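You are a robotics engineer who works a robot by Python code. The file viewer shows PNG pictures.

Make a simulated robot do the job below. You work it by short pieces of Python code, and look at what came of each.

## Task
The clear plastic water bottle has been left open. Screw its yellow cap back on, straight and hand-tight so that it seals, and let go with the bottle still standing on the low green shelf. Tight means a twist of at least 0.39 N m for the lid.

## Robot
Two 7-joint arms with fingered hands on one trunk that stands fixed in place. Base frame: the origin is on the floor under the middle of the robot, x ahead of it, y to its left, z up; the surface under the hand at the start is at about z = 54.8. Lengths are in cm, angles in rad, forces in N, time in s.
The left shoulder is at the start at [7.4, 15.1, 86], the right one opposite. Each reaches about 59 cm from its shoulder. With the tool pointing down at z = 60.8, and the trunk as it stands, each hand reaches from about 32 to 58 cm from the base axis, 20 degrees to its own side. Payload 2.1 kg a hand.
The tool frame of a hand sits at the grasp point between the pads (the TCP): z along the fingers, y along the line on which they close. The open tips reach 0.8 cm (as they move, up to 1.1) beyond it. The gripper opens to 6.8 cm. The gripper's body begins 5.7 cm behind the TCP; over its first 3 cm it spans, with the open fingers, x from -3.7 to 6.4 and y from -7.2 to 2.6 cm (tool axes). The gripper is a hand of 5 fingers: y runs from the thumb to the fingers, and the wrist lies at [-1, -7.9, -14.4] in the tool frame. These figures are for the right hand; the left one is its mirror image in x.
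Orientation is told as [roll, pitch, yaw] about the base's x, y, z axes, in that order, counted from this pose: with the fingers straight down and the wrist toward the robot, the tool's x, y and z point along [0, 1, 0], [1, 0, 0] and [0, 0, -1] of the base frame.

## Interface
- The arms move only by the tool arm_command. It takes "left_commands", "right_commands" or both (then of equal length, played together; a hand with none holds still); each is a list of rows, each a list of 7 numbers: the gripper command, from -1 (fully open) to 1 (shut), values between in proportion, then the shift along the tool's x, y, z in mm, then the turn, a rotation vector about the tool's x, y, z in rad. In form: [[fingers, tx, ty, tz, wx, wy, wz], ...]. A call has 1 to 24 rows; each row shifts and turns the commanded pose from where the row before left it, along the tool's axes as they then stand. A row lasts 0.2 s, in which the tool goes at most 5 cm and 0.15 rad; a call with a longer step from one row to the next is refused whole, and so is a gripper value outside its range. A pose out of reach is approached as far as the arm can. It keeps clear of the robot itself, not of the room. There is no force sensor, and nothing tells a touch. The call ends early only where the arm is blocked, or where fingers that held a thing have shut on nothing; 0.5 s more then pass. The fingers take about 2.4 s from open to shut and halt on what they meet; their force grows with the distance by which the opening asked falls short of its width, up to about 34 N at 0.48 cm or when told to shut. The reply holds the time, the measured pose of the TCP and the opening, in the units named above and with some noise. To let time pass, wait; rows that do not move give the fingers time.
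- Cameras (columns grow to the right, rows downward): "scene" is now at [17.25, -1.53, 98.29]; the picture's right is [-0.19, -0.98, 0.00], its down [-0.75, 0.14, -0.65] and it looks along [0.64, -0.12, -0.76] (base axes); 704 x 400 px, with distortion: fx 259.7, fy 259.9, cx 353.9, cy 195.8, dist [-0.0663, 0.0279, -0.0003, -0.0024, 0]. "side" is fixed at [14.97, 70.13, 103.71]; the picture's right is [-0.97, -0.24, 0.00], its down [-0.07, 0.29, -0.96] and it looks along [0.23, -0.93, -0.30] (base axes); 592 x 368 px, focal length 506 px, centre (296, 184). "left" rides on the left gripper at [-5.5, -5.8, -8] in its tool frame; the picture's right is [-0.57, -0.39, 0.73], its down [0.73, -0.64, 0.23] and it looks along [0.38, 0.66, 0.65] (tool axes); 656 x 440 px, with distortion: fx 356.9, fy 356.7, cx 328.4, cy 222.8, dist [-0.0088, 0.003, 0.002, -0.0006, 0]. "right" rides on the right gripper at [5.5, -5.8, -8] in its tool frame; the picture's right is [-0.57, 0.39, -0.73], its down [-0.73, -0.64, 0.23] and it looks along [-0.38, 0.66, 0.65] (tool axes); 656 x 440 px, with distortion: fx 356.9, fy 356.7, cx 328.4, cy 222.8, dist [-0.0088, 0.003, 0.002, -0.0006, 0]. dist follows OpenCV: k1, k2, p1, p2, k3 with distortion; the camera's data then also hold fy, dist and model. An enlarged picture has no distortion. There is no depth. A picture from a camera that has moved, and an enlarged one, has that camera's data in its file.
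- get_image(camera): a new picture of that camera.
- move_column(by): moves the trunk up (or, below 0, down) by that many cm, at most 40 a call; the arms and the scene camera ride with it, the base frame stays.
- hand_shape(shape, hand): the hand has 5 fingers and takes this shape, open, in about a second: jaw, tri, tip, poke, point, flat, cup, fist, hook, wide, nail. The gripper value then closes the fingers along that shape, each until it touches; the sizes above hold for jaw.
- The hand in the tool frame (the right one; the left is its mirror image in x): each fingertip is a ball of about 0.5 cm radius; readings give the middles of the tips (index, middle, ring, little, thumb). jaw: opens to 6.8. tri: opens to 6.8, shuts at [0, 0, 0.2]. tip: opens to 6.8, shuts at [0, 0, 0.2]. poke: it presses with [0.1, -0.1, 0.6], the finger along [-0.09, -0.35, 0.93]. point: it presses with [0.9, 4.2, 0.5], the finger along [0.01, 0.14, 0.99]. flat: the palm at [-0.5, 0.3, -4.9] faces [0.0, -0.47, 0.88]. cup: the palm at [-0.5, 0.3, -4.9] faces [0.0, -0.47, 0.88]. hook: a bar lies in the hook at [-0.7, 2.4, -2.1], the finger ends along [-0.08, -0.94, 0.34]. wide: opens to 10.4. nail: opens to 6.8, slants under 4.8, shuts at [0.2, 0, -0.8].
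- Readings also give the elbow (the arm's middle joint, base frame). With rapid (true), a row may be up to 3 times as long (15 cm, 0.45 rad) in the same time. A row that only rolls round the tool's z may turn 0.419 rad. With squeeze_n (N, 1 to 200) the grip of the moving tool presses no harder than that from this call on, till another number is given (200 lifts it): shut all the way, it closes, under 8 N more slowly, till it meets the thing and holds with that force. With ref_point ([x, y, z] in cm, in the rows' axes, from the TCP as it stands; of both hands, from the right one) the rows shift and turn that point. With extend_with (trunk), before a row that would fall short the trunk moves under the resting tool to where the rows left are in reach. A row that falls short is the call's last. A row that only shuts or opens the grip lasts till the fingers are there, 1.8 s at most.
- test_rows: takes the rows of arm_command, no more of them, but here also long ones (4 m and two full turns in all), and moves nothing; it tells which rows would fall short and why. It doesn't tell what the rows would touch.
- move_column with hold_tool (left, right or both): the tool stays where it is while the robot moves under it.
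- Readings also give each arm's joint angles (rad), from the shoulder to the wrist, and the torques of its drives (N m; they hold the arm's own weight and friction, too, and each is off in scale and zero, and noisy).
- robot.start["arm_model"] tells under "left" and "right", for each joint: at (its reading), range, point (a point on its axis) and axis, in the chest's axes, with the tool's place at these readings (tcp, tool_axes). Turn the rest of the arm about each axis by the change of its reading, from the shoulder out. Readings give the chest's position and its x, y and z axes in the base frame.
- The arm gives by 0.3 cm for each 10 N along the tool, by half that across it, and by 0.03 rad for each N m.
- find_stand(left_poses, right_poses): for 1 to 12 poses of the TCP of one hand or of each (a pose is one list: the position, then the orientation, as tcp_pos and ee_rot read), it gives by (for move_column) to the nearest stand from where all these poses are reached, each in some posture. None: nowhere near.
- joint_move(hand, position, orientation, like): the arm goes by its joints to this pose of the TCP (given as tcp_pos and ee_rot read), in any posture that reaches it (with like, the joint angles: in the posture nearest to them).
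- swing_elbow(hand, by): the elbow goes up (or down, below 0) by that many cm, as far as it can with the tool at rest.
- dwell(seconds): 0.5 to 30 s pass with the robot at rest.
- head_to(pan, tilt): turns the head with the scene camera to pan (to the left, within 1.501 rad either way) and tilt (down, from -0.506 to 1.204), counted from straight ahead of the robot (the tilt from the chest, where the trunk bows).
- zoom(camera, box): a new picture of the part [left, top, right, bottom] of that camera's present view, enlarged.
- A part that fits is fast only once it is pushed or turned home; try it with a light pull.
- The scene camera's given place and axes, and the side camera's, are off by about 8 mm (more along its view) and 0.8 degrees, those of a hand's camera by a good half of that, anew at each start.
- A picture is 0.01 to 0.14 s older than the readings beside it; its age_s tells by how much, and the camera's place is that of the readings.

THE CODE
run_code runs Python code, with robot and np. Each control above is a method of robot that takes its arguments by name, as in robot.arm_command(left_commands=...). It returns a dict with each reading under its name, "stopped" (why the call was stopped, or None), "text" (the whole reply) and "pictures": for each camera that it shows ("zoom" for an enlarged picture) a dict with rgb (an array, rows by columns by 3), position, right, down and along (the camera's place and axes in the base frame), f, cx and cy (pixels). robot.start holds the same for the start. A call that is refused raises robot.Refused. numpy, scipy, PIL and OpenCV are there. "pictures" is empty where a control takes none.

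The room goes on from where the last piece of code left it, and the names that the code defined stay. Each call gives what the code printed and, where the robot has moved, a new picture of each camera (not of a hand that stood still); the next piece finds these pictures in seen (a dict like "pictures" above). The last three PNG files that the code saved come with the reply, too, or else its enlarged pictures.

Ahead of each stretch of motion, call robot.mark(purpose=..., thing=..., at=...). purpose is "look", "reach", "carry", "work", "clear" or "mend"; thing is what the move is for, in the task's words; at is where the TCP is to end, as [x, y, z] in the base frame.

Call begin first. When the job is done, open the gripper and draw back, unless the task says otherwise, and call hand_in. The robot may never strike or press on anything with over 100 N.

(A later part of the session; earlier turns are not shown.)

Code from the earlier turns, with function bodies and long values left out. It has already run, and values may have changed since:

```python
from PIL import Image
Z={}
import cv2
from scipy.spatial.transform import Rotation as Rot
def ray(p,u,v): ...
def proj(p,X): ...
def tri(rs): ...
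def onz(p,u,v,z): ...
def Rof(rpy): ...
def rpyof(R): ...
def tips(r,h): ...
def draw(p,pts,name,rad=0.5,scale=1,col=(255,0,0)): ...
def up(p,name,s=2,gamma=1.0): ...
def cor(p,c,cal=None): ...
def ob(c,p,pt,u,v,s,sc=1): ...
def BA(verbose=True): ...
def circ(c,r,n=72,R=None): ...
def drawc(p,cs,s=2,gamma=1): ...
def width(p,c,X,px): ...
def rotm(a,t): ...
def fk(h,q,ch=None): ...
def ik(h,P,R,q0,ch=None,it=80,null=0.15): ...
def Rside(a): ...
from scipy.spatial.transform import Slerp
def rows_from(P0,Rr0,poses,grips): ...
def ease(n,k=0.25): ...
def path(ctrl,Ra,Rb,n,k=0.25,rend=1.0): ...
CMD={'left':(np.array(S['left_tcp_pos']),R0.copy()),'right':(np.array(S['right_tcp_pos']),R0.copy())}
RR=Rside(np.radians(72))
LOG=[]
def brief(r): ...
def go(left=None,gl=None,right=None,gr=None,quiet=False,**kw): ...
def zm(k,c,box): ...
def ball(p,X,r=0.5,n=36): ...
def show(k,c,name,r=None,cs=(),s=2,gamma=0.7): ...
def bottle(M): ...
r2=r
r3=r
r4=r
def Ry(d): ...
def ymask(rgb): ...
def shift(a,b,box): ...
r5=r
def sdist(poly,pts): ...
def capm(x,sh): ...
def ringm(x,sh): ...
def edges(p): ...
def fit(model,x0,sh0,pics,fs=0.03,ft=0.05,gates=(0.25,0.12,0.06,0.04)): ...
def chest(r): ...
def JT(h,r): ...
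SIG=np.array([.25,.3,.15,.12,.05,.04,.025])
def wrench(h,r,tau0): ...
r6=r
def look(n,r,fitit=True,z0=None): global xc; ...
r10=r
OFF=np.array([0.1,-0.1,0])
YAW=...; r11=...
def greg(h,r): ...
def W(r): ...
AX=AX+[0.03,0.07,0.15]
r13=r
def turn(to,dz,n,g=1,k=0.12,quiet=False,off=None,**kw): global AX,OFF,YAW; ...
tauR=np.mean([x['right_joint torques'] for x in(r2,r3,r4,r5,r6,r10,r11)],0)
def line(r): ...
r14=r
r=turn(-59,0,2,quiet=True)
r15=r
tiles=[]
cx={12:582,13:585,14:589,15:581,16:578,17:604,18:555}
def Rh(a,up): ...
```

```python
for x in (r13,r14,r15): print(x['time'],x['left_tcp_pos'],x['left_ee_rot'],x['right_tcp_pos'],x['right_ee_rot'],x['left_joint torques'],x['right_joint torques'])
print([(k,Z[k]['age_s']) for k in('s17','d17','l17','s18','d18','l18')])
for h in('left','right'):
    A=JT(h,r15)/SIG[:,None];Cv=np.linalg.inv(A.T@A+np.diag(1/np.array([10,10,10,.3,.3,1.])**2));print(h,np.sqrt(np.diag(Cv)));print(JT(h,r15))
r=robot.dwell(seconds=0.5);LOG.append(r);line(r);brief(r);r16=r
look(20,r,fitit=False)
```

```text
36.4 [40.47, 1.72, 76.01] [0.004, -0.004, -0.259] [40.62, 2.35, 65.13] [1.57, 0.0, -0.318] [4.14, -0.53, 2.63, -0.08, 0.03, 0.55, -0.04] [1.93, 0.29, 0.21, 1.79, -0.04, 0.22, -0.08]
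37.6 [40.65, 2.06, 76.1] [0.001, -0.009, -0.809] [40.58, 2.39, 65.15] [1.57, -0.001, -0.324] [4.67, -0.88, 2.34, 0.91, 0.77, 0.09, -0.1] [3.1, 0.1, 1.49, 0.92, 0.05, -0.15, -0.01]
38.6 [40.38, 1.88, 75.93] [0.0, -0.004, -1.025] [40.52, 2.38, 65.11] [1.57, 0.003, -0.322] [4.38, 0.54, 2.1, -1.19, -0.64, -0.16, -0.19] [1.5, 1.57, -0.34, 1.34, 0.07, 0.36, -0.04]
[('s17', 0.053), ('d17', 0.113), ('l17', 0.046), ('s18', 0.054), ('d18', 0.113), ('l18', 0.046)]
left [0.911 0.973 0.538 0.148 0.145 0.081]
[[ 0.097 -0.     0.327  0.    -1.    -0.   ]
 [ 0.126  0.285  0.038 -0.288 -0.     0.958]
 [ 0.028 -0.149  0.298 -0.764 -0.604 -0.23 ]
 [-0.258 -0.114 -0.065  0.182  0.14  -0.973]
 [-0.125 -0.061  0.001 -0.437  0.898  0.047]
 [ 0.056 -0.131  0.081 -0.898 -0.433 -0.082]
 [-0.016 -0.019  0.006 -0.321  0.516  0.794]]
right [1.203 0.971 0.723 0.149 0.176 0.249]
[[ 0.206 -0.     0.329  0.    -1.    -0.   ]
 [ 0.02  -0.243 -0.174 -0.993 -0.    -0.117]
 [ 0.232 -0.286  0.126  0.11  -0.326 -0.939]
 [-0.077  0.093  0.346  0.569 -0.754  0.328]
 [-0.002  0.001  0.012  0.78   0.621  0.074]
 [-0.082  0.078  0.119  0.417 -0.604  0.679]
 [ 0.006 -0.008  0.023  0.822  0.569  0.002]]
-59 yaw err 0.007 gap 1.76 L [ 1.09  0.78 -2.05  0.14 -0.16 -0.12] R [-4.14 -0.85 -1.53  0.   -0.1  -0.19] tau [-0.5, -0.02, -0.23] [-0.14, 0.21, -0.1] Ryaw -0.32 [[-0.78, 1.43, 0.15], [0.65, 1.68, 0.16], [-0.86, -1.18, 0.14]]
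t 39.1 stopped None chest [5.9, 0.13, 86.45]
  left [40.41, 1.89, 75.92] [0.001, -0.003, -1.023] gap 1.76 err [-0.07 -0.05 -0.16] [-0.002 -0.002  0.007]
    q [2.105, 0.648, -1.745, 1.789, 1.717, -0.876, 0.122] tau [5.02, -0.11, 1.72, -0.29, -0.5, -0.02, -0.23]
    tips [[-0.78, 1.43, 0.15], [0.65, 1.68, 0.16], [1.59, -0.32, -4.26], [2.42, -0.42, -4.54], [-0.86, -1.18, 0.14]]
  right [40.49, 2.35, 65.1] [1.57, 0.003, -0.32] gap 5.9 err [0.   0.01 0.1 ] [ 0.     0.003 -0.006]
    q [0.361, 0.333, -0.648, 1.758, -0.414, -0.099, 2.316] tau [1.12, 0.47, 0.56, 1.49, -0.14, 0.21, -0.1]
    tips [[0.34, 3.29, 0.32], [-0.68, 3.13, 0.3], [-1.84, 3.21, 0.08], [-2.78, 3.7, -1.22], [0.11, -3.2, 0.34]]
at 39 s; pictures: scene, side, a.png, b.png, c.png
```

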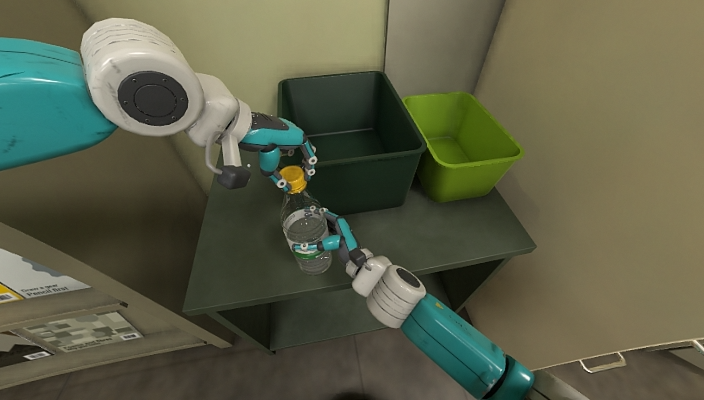

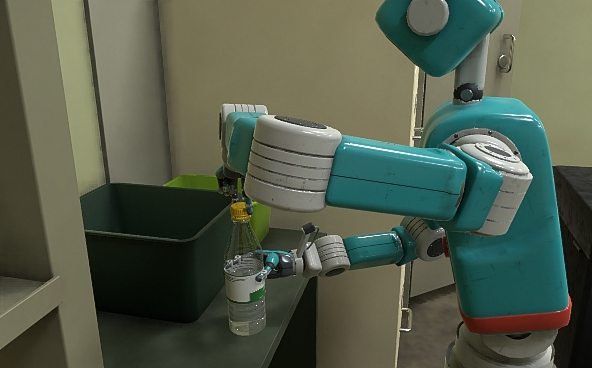

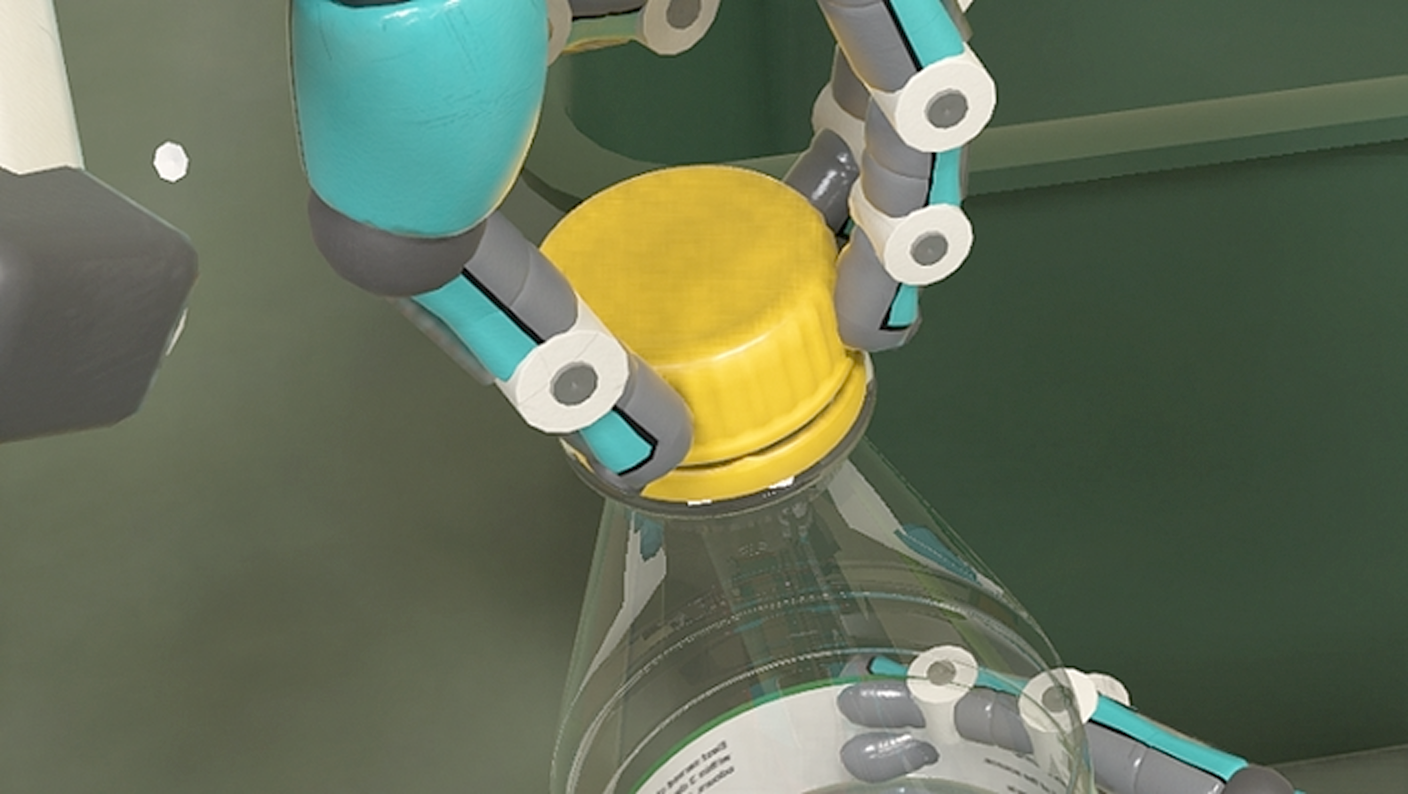

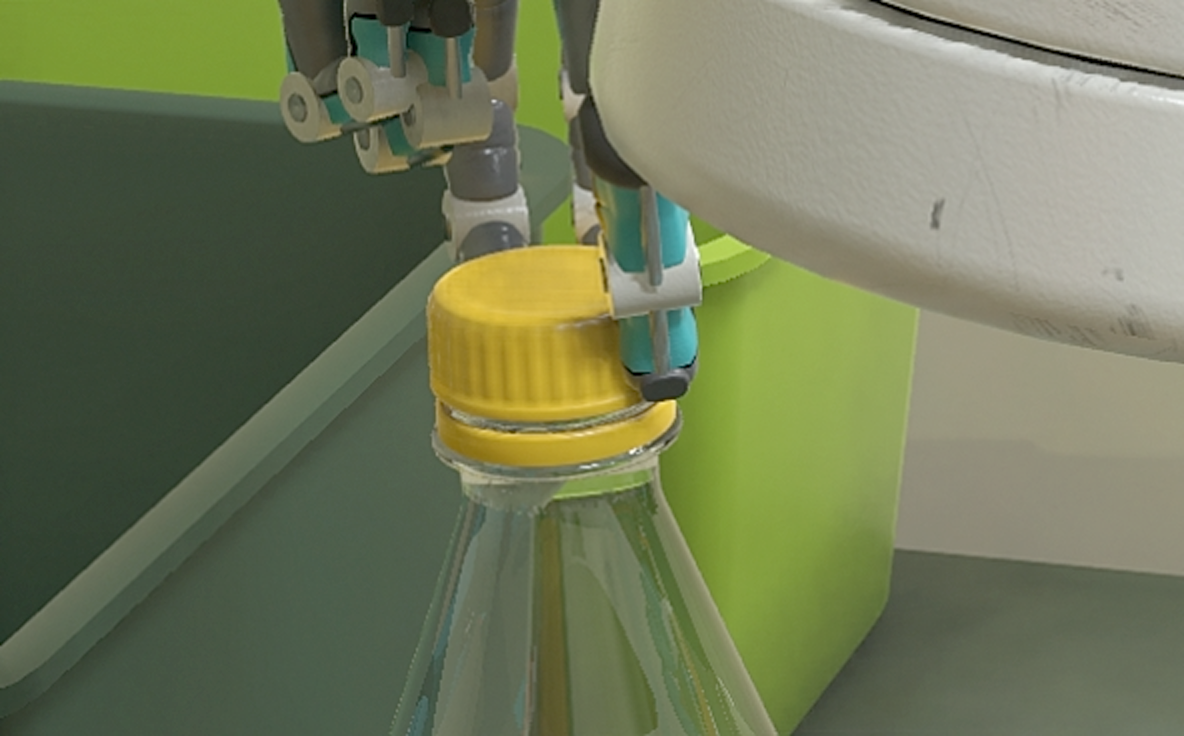

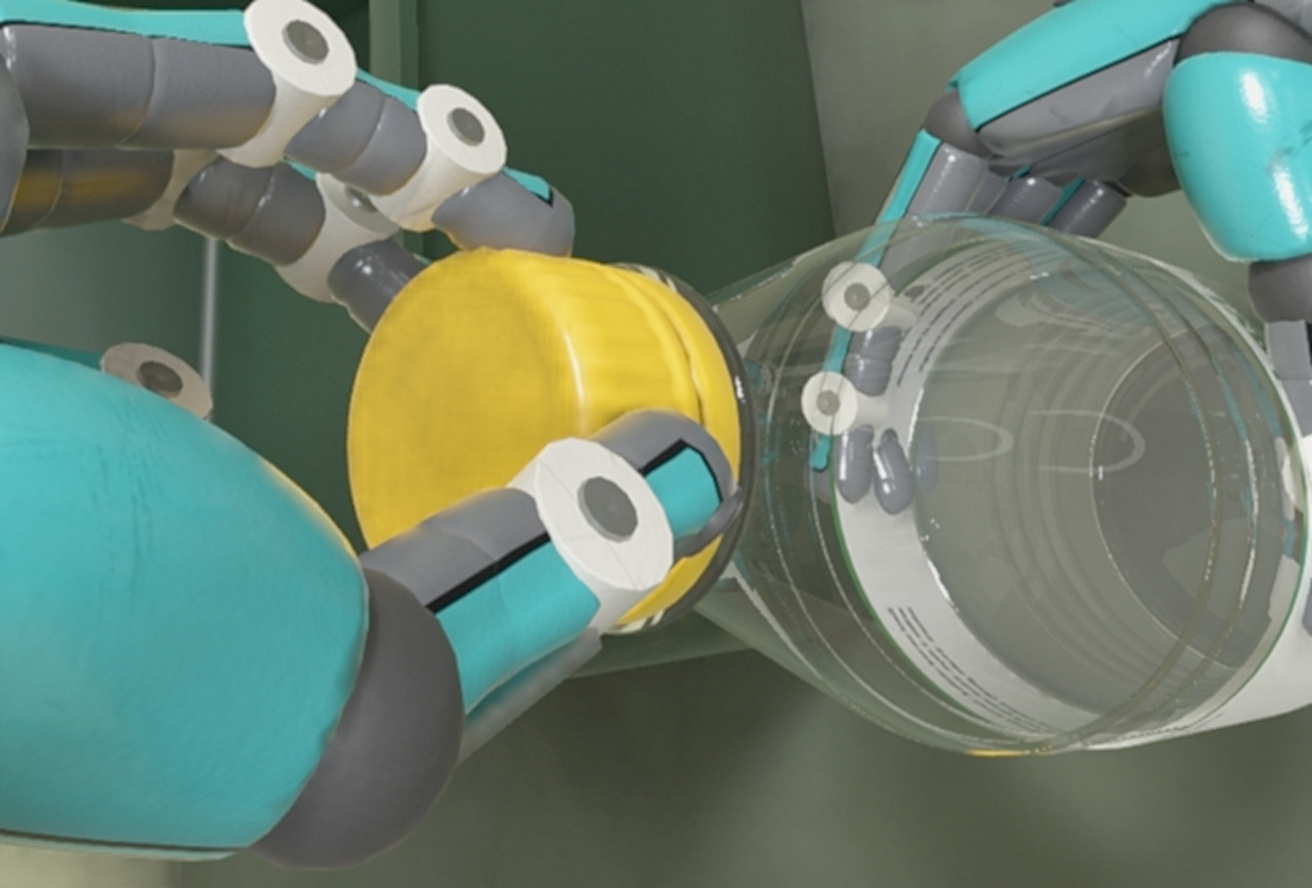

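```python
CC=np.array([40.5,1.87,75.85])
for a in (20,10):
    RS=Rh(a,1);preL=CC-3.3*RS[:,2]
    pl=path([CMD['left'][0],[39.8,1.6,78.6],preL],CMD['left'][1],RS,14,k=0.2)
    ext=pl+[(CC,RS)]+[(CC,Rh(a-d,1)) for d in(10,20,30,40,50)]
    print(a,robot.test_rows(left_commands=rows_from(*CMD['left'],ext,-1))['text'])
    q=r16['left_joint angles']
    for P,R in ext[1::2]:
        q,e1,e2,Ps=ik('left',P,R,q,it=15)
        print(P.round(1),'cam',(P+R@[-5.5,-5.8,-8]).round(1),'elb',Ps[3].round(1),'wr',Ps[5].round(1),q.round(2))
print('right cam',CMD['right'][0]+RR@[5.5,-5.8,-8])
```

```text
20 every row is in reach
left fingertips at the last pose, as now bent (base frame): [[40.0, 0.5, 74.9], [39.8, 0.2, 76.4], [36.9, 4.2, 77.3], [36.7, 4.5, 78.1], [41.2, 2.8, 74.9]]
[40.4  1.9 76.4] cam [32.   3.8 83.7] elb [25.9 26.3 90.4] wr [35.9  8.6 90.7] [ 2.06  0.65 -1.68  1.83  1.57 -0.93  0.17]
[40.1  1.8 77. ] cam [30.2  3.1 82.3] elb [25.8 26.2 90.9] wr [32.4  7.  90.5] [ 2.09  0.64 -1.68  2.02  1.22 -0.99  0.36]
[39.6  1.6 77.3] cam [28.8  2.7 80.1] elb [26.2 25.6 90.5] wr [28.8  5.6 89. ] [ 2.06  0.61 -1.69  2.2   0.87 -1.15  0.49]
[39.1  1.4 77.2] cam [27.8  2.6 77.4] elb [27.  24.4 89.5] wr [25.7  4.4 86.3] [ 2.01  0.55 -1.74  2.33  0.53 -1.36  0.54]
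[38.4  1.1 76.8] cam [27.5  2.8 74.4] elb [28.  22.8 87.5] wr [23.2  3.6 82.7] [ 1.92  0.47 -1.86  2.41  0.17 -1.58  0.49]
[37.7  0.8 76.2] cam [27.7  3.2 71.5] elb [28.4 21.6 84.2] wr [21.6  3.3 78.5] [ 1.78  0.4  -1.97  2.4  -0.22 -1.73  0.33]
[37.4  0.7 75.8] cam [27.9  3.5 70.4] elb [27.7 22.  81.2] wr [21.2  3.3 76.8] [ 1.62  0.43 -1.93  2.38 -0.42 -1.72  0.16]
[40.5  1.9 75.8] cam [31.6  6.2 70.4] elb [25.5 26.9 81.7] wr [25.   7.2 76.8] [ 1.62  0.68 -1.87  2.33 -0.47 -1.25  0.2 ]
[40.5  1.9 75.8] cam [33.6  9.  70.4] elb [22.1 31.  82.2] wr [27.7 12.2 76.8] [ 1.6   0.92 -1.81  2.26 -0.69 -0.62  0.39]
[40.5  1.9 75.8] cam [36.5 10.9 70.4] elb [18.  30.5 74.5] wr [32.  15.9 76.8] [ 0.88  0.86 -0.85  2.05 -1.14  0.31  0.63]
10 every row is in reach
left fingertips at the last pose, as now bent (base frame): [[39.8, 0.6, 75.0], [39.6, 0.4, 76.5], [37.4, 4.8, 77.4], [37.2, 5.1, 78.2], [41.4, 2.7, 75.0]]
[40.4  1.9 76.4] cam [32.   3.9 83.7] elb [25.8 26.4 90.3] wr [35.9  8.8 90.7] [ 2.06  0.65 -1.68  1.84  1.57 -0.92  0.16]
[40.1  1.8 77. ] cam [30.2  3.7 82.2] elb [25.5 26.8 90.5] wr [32.4  7.6 90.3] [ 2.07  0.67 -1.67  2.03  1.22 -0.95  0.31]
[39.6  1.7 77.3] cam [28.8  3.7 79.9] elb [25.7 26.8 89.7] wr [29.   6.8 88.7] [ 2.03  0.67 -1.67  2.22  0.85 -1.07  0.42]
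[39.   1.6 77.2] cam [28.   4.  77.2] elb [26.1 26.5 88.1] wr [26.   6.3 86. ] [ 1.94  0.66 -1.7   2.37  0.47 -1.23  0.44]
[38.3  1.4 76.8] cam [27.8  4.6 74.2] elb [26.5 26.  85.5] wr [23.6  6.2 82.4] [ 1.82  0.63 -1.78  2.46  0.07 -1.38  0.36]
[37.6  1.3 76.2] cam [28.1  5.3 71.4] elb [26.1 26.  82.1] wr [22.1  6.4 78.4] [ 1.64  0.63 -1.87  2.47 -0.35 -1.43  0.2 ]
[37.3  1.3 75.8] cam [28.4  5.6 70.4] elb [25.2 26.4 79.8] wr [21.7  6.6 76.8] [ 1.51  0.65 -1.83  2.45 -0.52 -1.39  0.09]
[40.5  1.9 75.8] cam [32.5  7.7 70.4] elb [23.3 29.5 80.9] wr [26.1  9.8 76.8] [ 1.53  0.83 -1.76  2.32 -0.54 -0.91  0.2 ]
[40.5  1.9 75.8] cam [35.  10.1 70.4] elb [20.3 32.  80.3] wr [29.7 14.2 76.8] [ 1.39  0.99 -1.53  2.17 -0.9  -0.24  0.54]
[40.5  1.9 75.8] cam [38.1 11.5 70.4] elb [18.6 29.4 73.6] wr [34.6 17.2 76.8] [ 0.87  0.79 -0.73  1.89 -0.91  0.62  0.4 ]
right cam [32.5  -3.48 70.5 ]
at 39 s; pictures: scene, side
```

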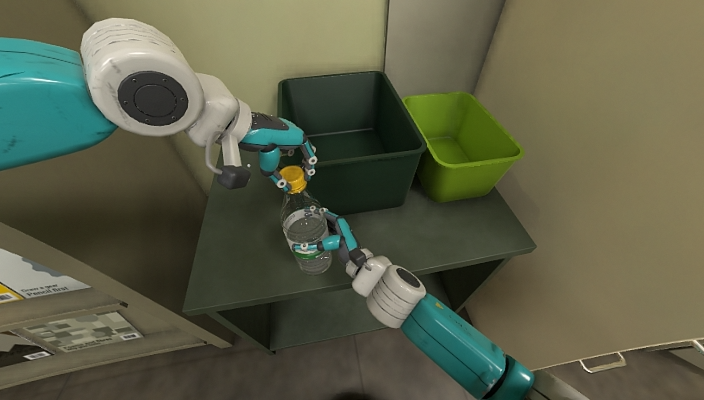

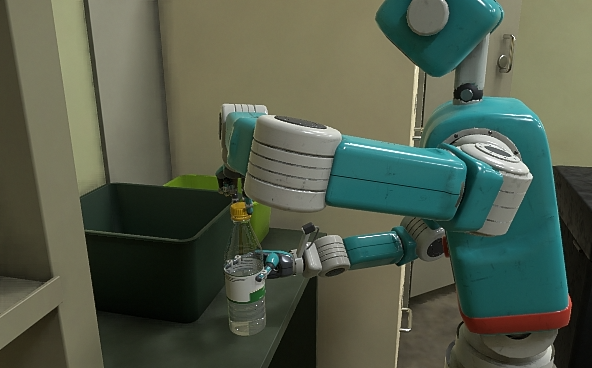

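```python
robot.mark(purpose='reach',thing='yellow cap',at=[40.5,1.9,75.8])
r=go(left=[CMD['left']],gl=-0.7);r17=r
look(21,r,z0=75.15)
Z['rb']=robot.get_image(camera='right')['pictures']['right']
```

```text
t 40.5 stopped None chest [5.9, 0.12, 86.45]
  left [40.6, 1.91, 75.95] [0.0, -0.003, -1.029] gap 5.79 err [ 0.12 -0.03 -0.13] [-0.003 -0.002  0.001]
    q [2.101, 0.646, -1.744, 1.785, 1.723, -0.878, 0.11] tau [5.09, -0.28, 2.55, -0.29, -0.04, 0.19, 0.03]
    tips [[-0.59, 3.31, 0.3], [0.61, 3.37, 0.28], [1.59, -0.51, -3.68], [2.32, -0.47, -4.11], [0.02, -3.43, 0.16]]
  right [40.48, 2.26, 65.12] [1.57, 0.003, -0.317] gap 5.89 err [-0.01 -0.08  0.12] [ 0.     0.003 -0.003]
    q [0.361, 0.34, -0.649, 1.758, -0.41, -0.091, 2.32] tau [2.37, 0.49, 0.75, 1.38, 0.0, 0.05, -0.03]
    tips [[0.34, 3.29, 0.32], [-0.68, 3.13, 0.3], [-1.84, 3.21, 0.08], [-2.78, 3.7, -1.22], [0.03, -3.21, 0.28]]
cap [40.492  1.94  75.21  -0.014 -0.036  1.313  1.563  1.601] [(313, 0.014), (160, 0.02), (377, 0.014)] in tool [-0.077 -0.084  0.74 ]
at 41 s; pictures: scene, left, side, a.png, b.png, c.png
```

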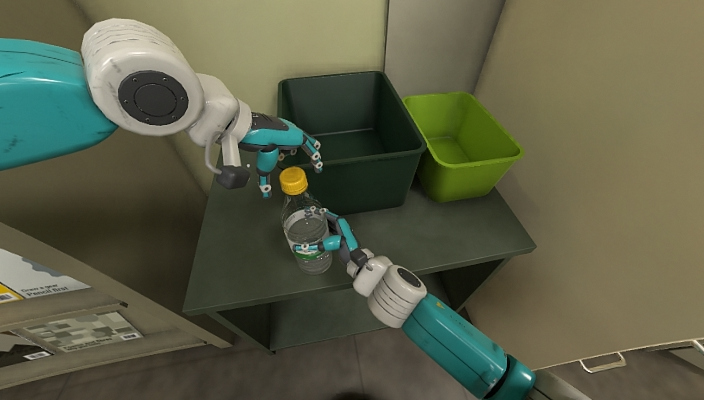

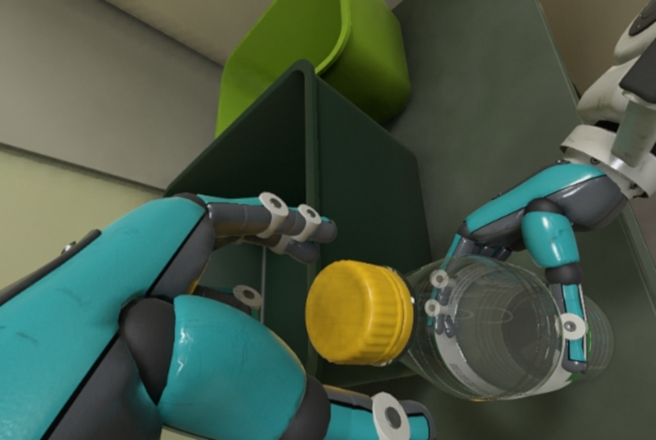

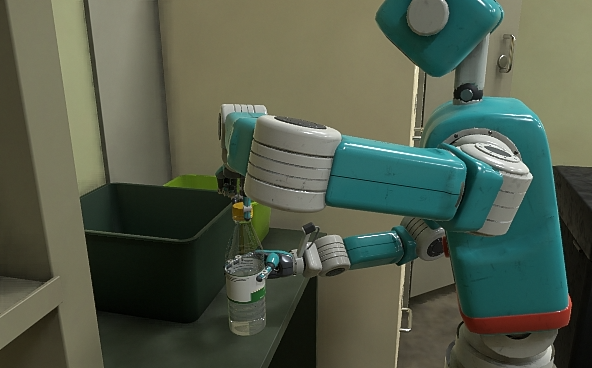

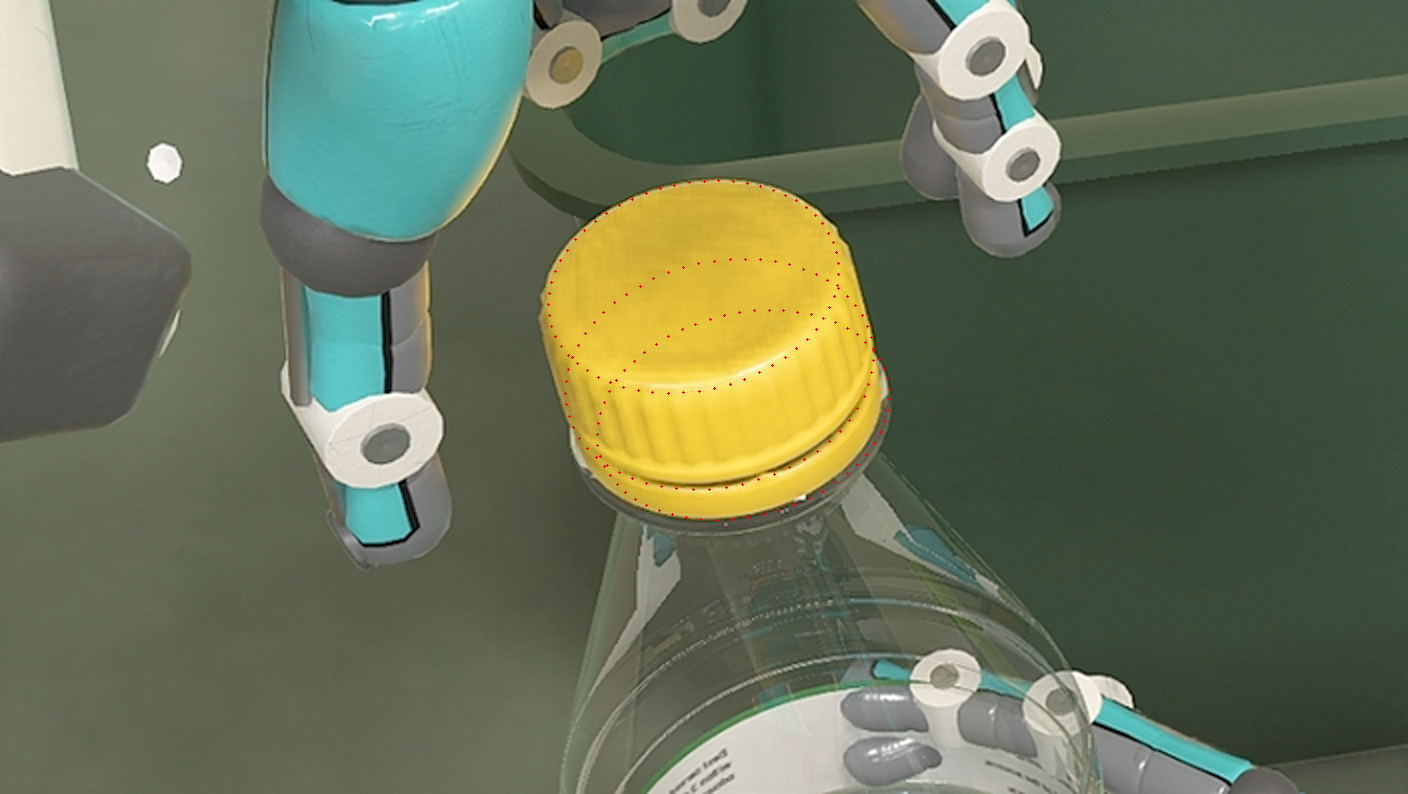

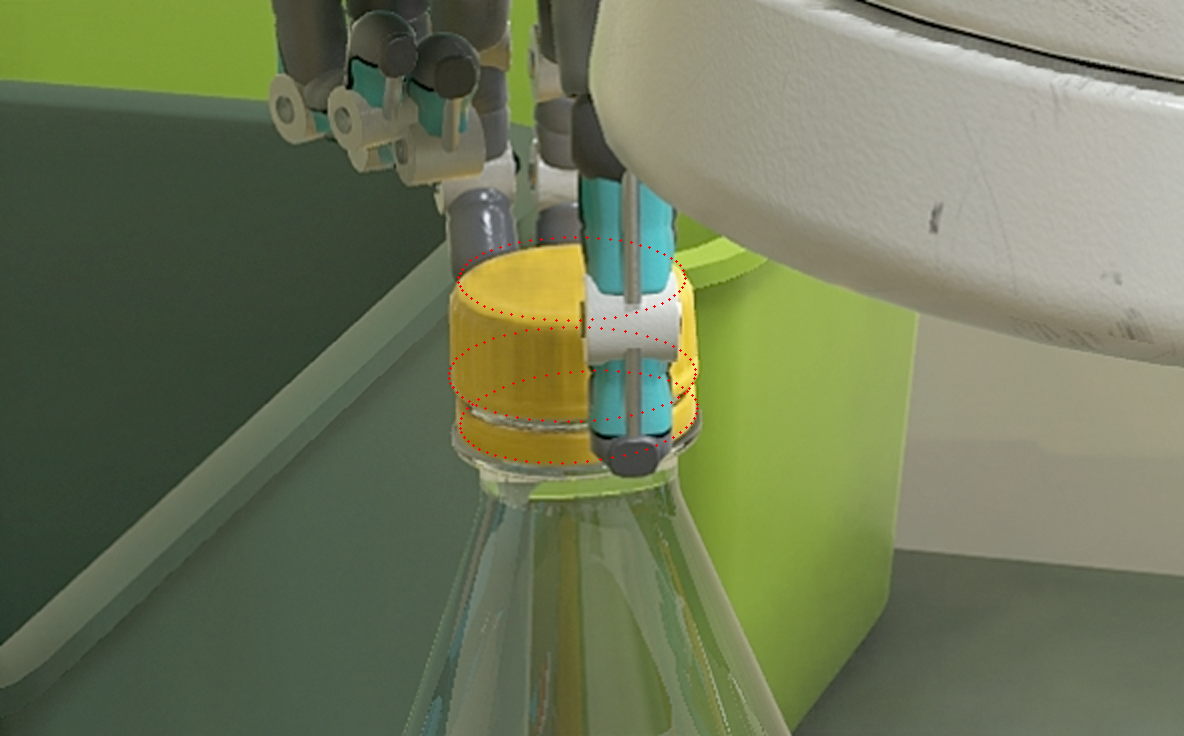

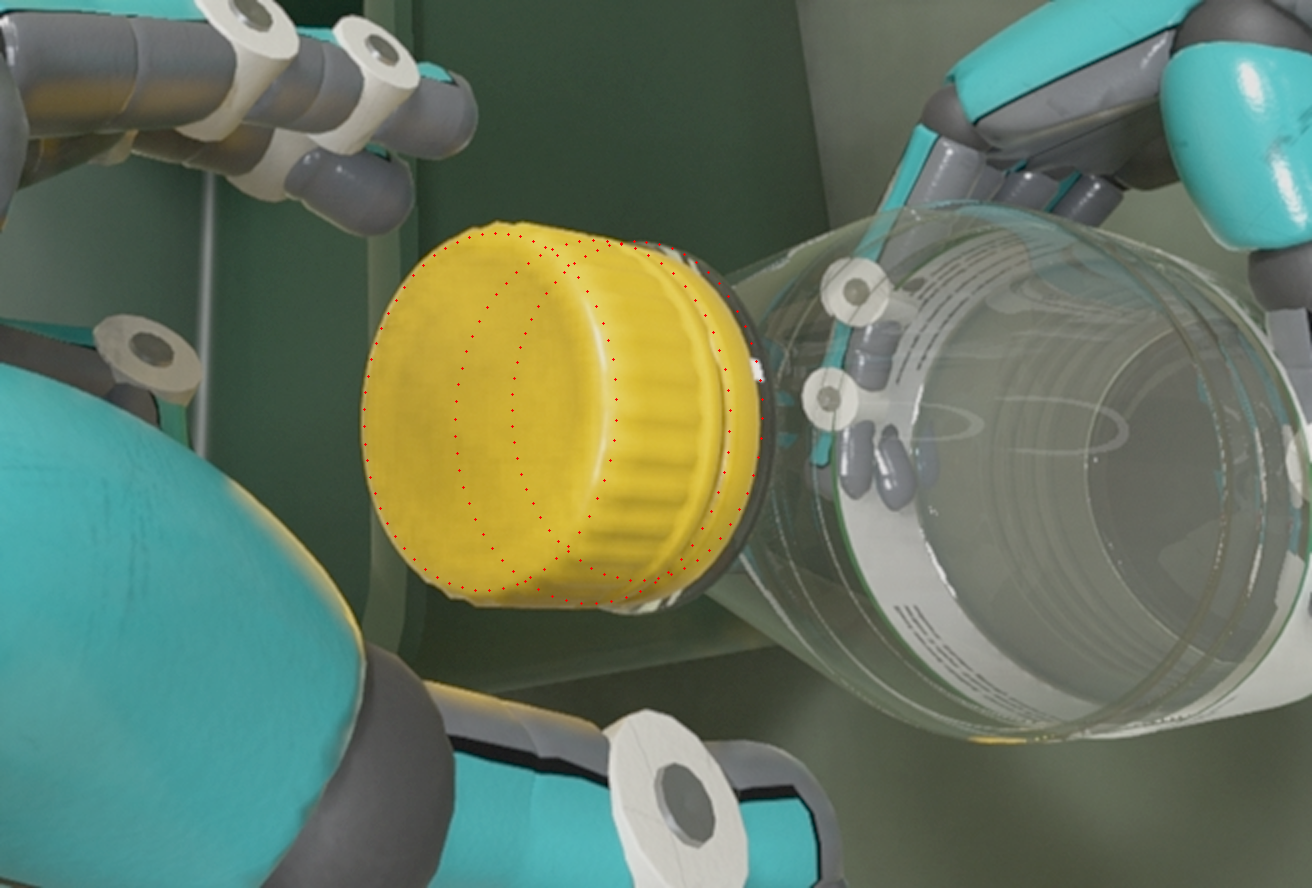

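```python
CC=np.array([40.5,1.9,75.85]);RS=Rh(20,1);preL=CC-3.3*RS[:,2]
pl=path([CMD['left'][0],[39.8,1.6,78.6],preL],CMD['left'][1],RS,14,k=0.2)
r=go(left=pl,gl=-1,quiet=True)
if not r['stopped']:
    r=robot.hand_shape(shape='tip',hand='left');LOG.append(r)
brief(r);r18=r
def look2(n,r,cs=()):
    zm('s%d'%n,'scene',[258,155,328,221]);zm('d%d'%n,'side',[222,182,282,243]);zm('l%d'%n,'left',[230,170,500,440])
    show('s%d'%n,'scene','a.png',None,cs);show('d%d'%n,'side','b.png',None,cs);show('l%d'%n,'left','c.png',None,cs)
look2(22,r,capm(np.array([40.5,1.9,75.18,0,0]),[1.26,1.57,1.6])[::4])
```

```text
t 44.7 stopped None chest [5.8, -0.01, 86.59]
  left [37.45, 0.63, 75.79] [1.569, -0.002, -1.219] gap 6.47 err [ 0.05 -0.14 -0.06] [-0.002  0.001  0.003]
    q [1.983, 0.222, -2.248, 2.395, -0.195, -1.876, 0.578] tau [4.34, 0.07, 1.65, 0.22, -0.4, -0.28, 0.01]
    tips [[-0.1, 3.9, 0.17], [0.58, -0.24, -2.82], [1.61, -0.36, -3.77], [2.32, -0.47, -4.11], [-0.1, -4.0, 0.14]]
  right [40.48, 2.23, 65.13] [1.571, 0.002, -0.313] gap 5.89 err [-0.01 -0.11  0.13] [0.001 0.002 0.001]
    q [0.361, 0.335, -0.648, 1.749, -0.414, -0.084, 2.318] tau [2.08, 0.52, 0.68, 1.27, -0.01, -0.03, -0.03]
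    tips [[0.34, 3.29, 0.32], [-0.68, 3.13, 0.3], [-1.84, 3.21, 0.08], [-2.78, 3.7, -1.22], [0.03, -3.21, 0.28]]
at 45 s; pictures: scene, left, side, a.png, b.png, c.png
```

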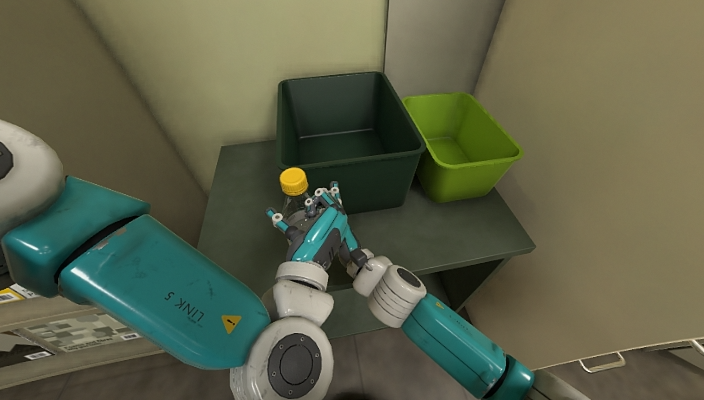

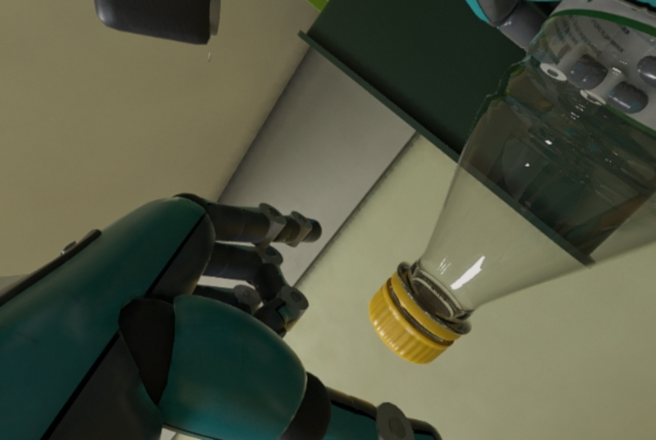

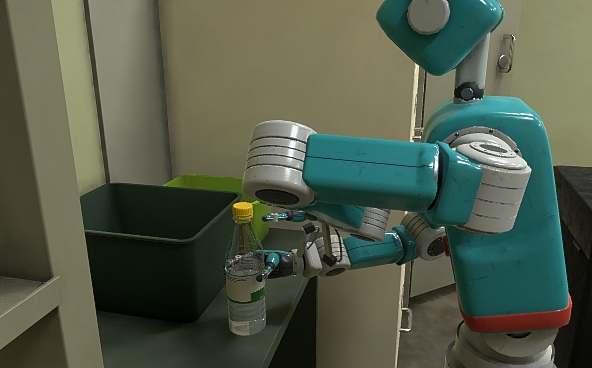

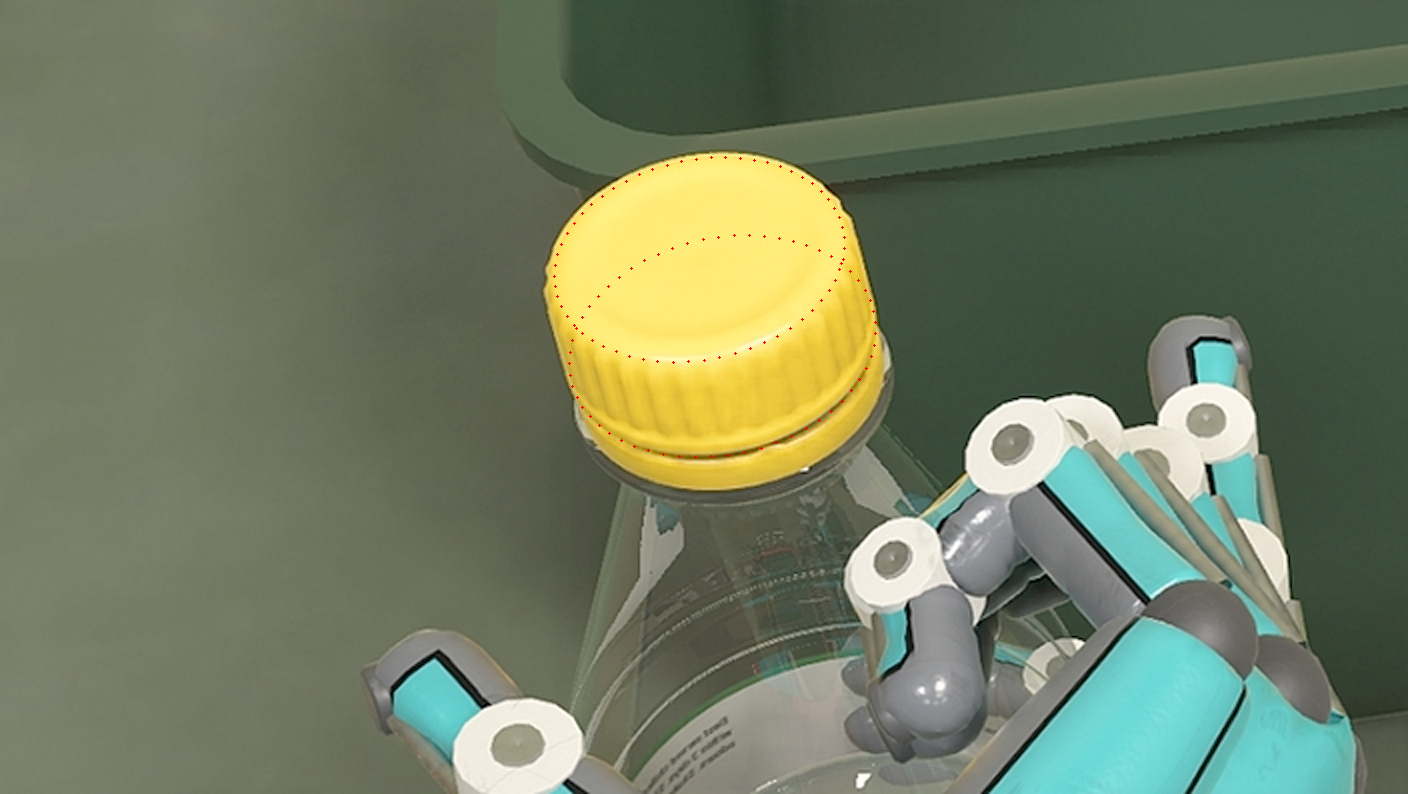

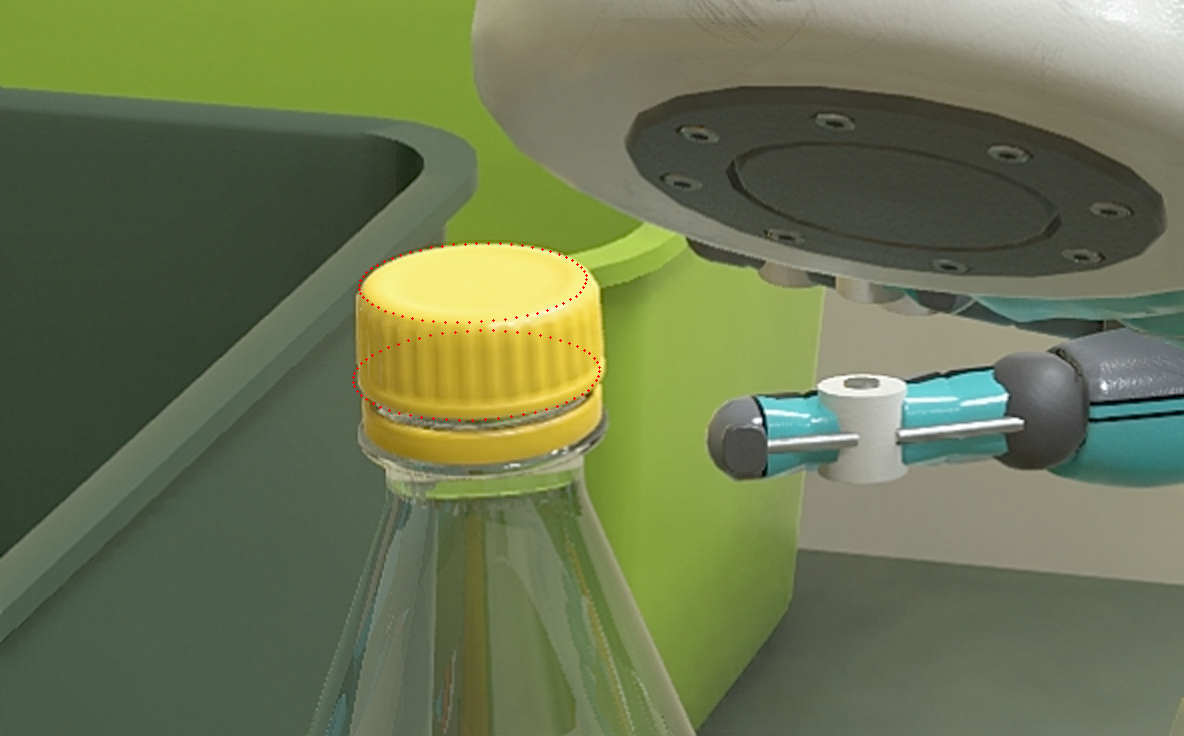

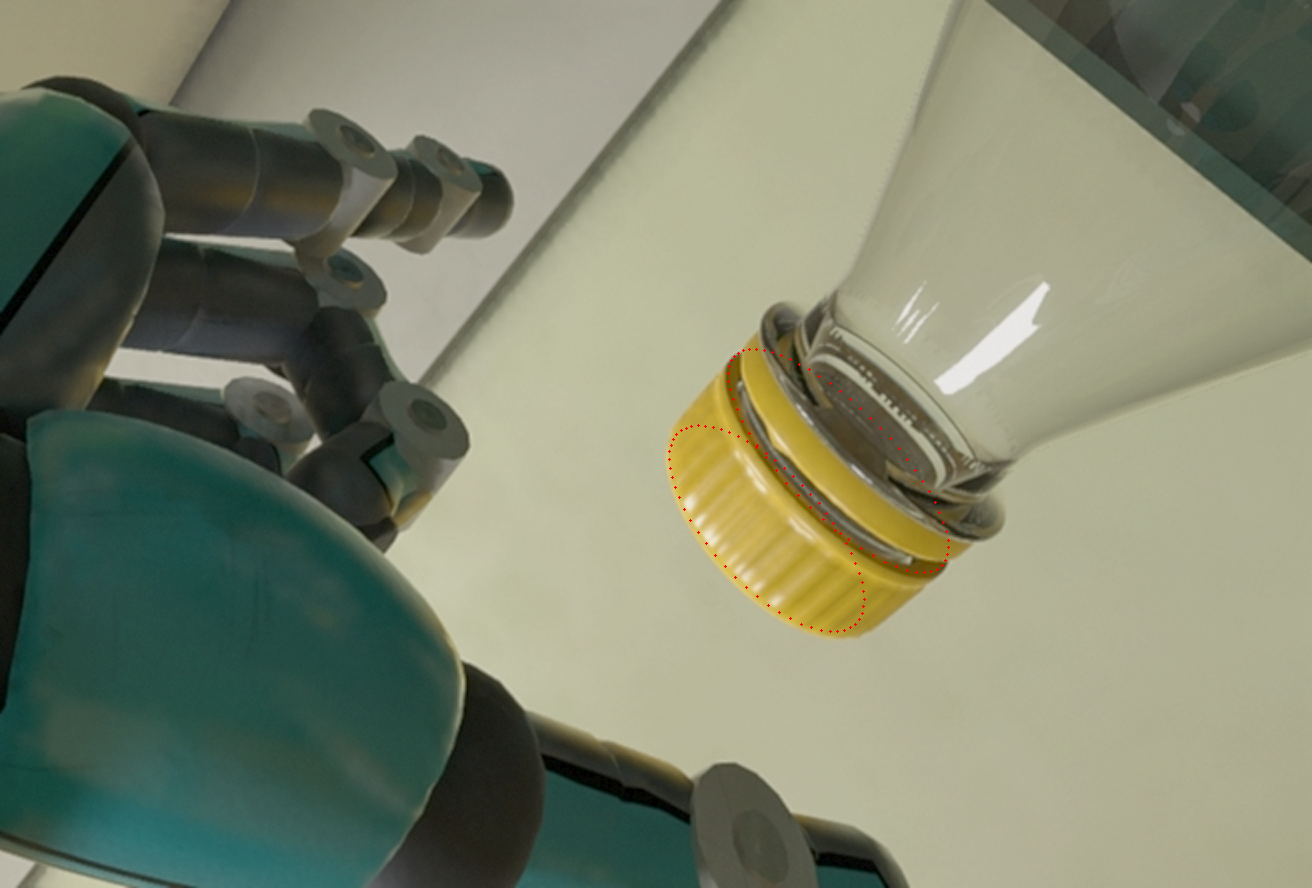

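```python
Rm=Rof(r18['left_ee_rot']);Pm=np.array(r18['left_tcp_pos'])
o,d=ray(cor(Z['l22'],'left'),428/2,412/2);o=Rm.T@(o-Pm);d=Rm.T@d
for x in(-0.05,0.05,0.15):print(o+d*(x-o[0])/d[0])
dip=o+d*(0.05-o[0])/d[0]
clear=np.hypot(dip[1],dip[2]-0.15)-0.5-1.57;print('clearance when open',clear)
if clear>-0.25:
    OFFS=np.array([0,-0.03,0.15]);AXS=np.array([40.47,1.98,75.88])
    pl=path([CMD['left'][0],AXS-RS@OFFS],RS,RS,6,k=0.35)
    r=go(left=pl,gl=[-0.85,-0.7,-0.55,-0.4,-0.3,-0.25]);r19=r
    look2(23,r)
```

```text
[-0.05   0.213 -2.086]
[ 0.05   0.312 -1.978]
[ 0.15   0.412 -1.87 ]
clearance when open 0.08080474632291712
t 46.4 stopped None chest [5.83, -0.04, 86.38]
  left [40.21, 1.79, 75.82] [1.569, -0.002, -1.219] gap 4.21 err [-0.13 -0.11 -0.06] [-0.002  0.001  0.003]
    q [1.943, 0.38, -2.189, 2.321, -0.269, -1.677, 0.497] tau [4.54, -0.48, 1.85, 0.34, -0.44, -0.34, 0.02]
    tips [[0.0, 2.57, 0.29], [0.55, -0.2, -3.16], [1.61, -0.36, -3.77], [2.32, -0.47, -4.11], [0.09, -2.68, 0.21]]
  right [40.48, 2.23, 65.11] [1.568, 0.001, -0.312] gap 5.89 err [-0.01 -0.11  0.11] [-0.002  0.002  0.002]
    q [0.365, 0.342, -0.651, 1.759, -0.41, -0.094, 2.321] tau [2.07, 0.04, 1.02, 1.25, -0.06, 0.05, -0.07]
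    tips [[0.34, 3.29, 0.32], [-0.68, 3.13, 0.3], [-1.84, 3.21, 0.08], [-2.78, 3.7, -1.22], [0.03, -3.21, 0.28]]
at 46 s; pictures: scene, left, side, a.png, b.png, c.png
```

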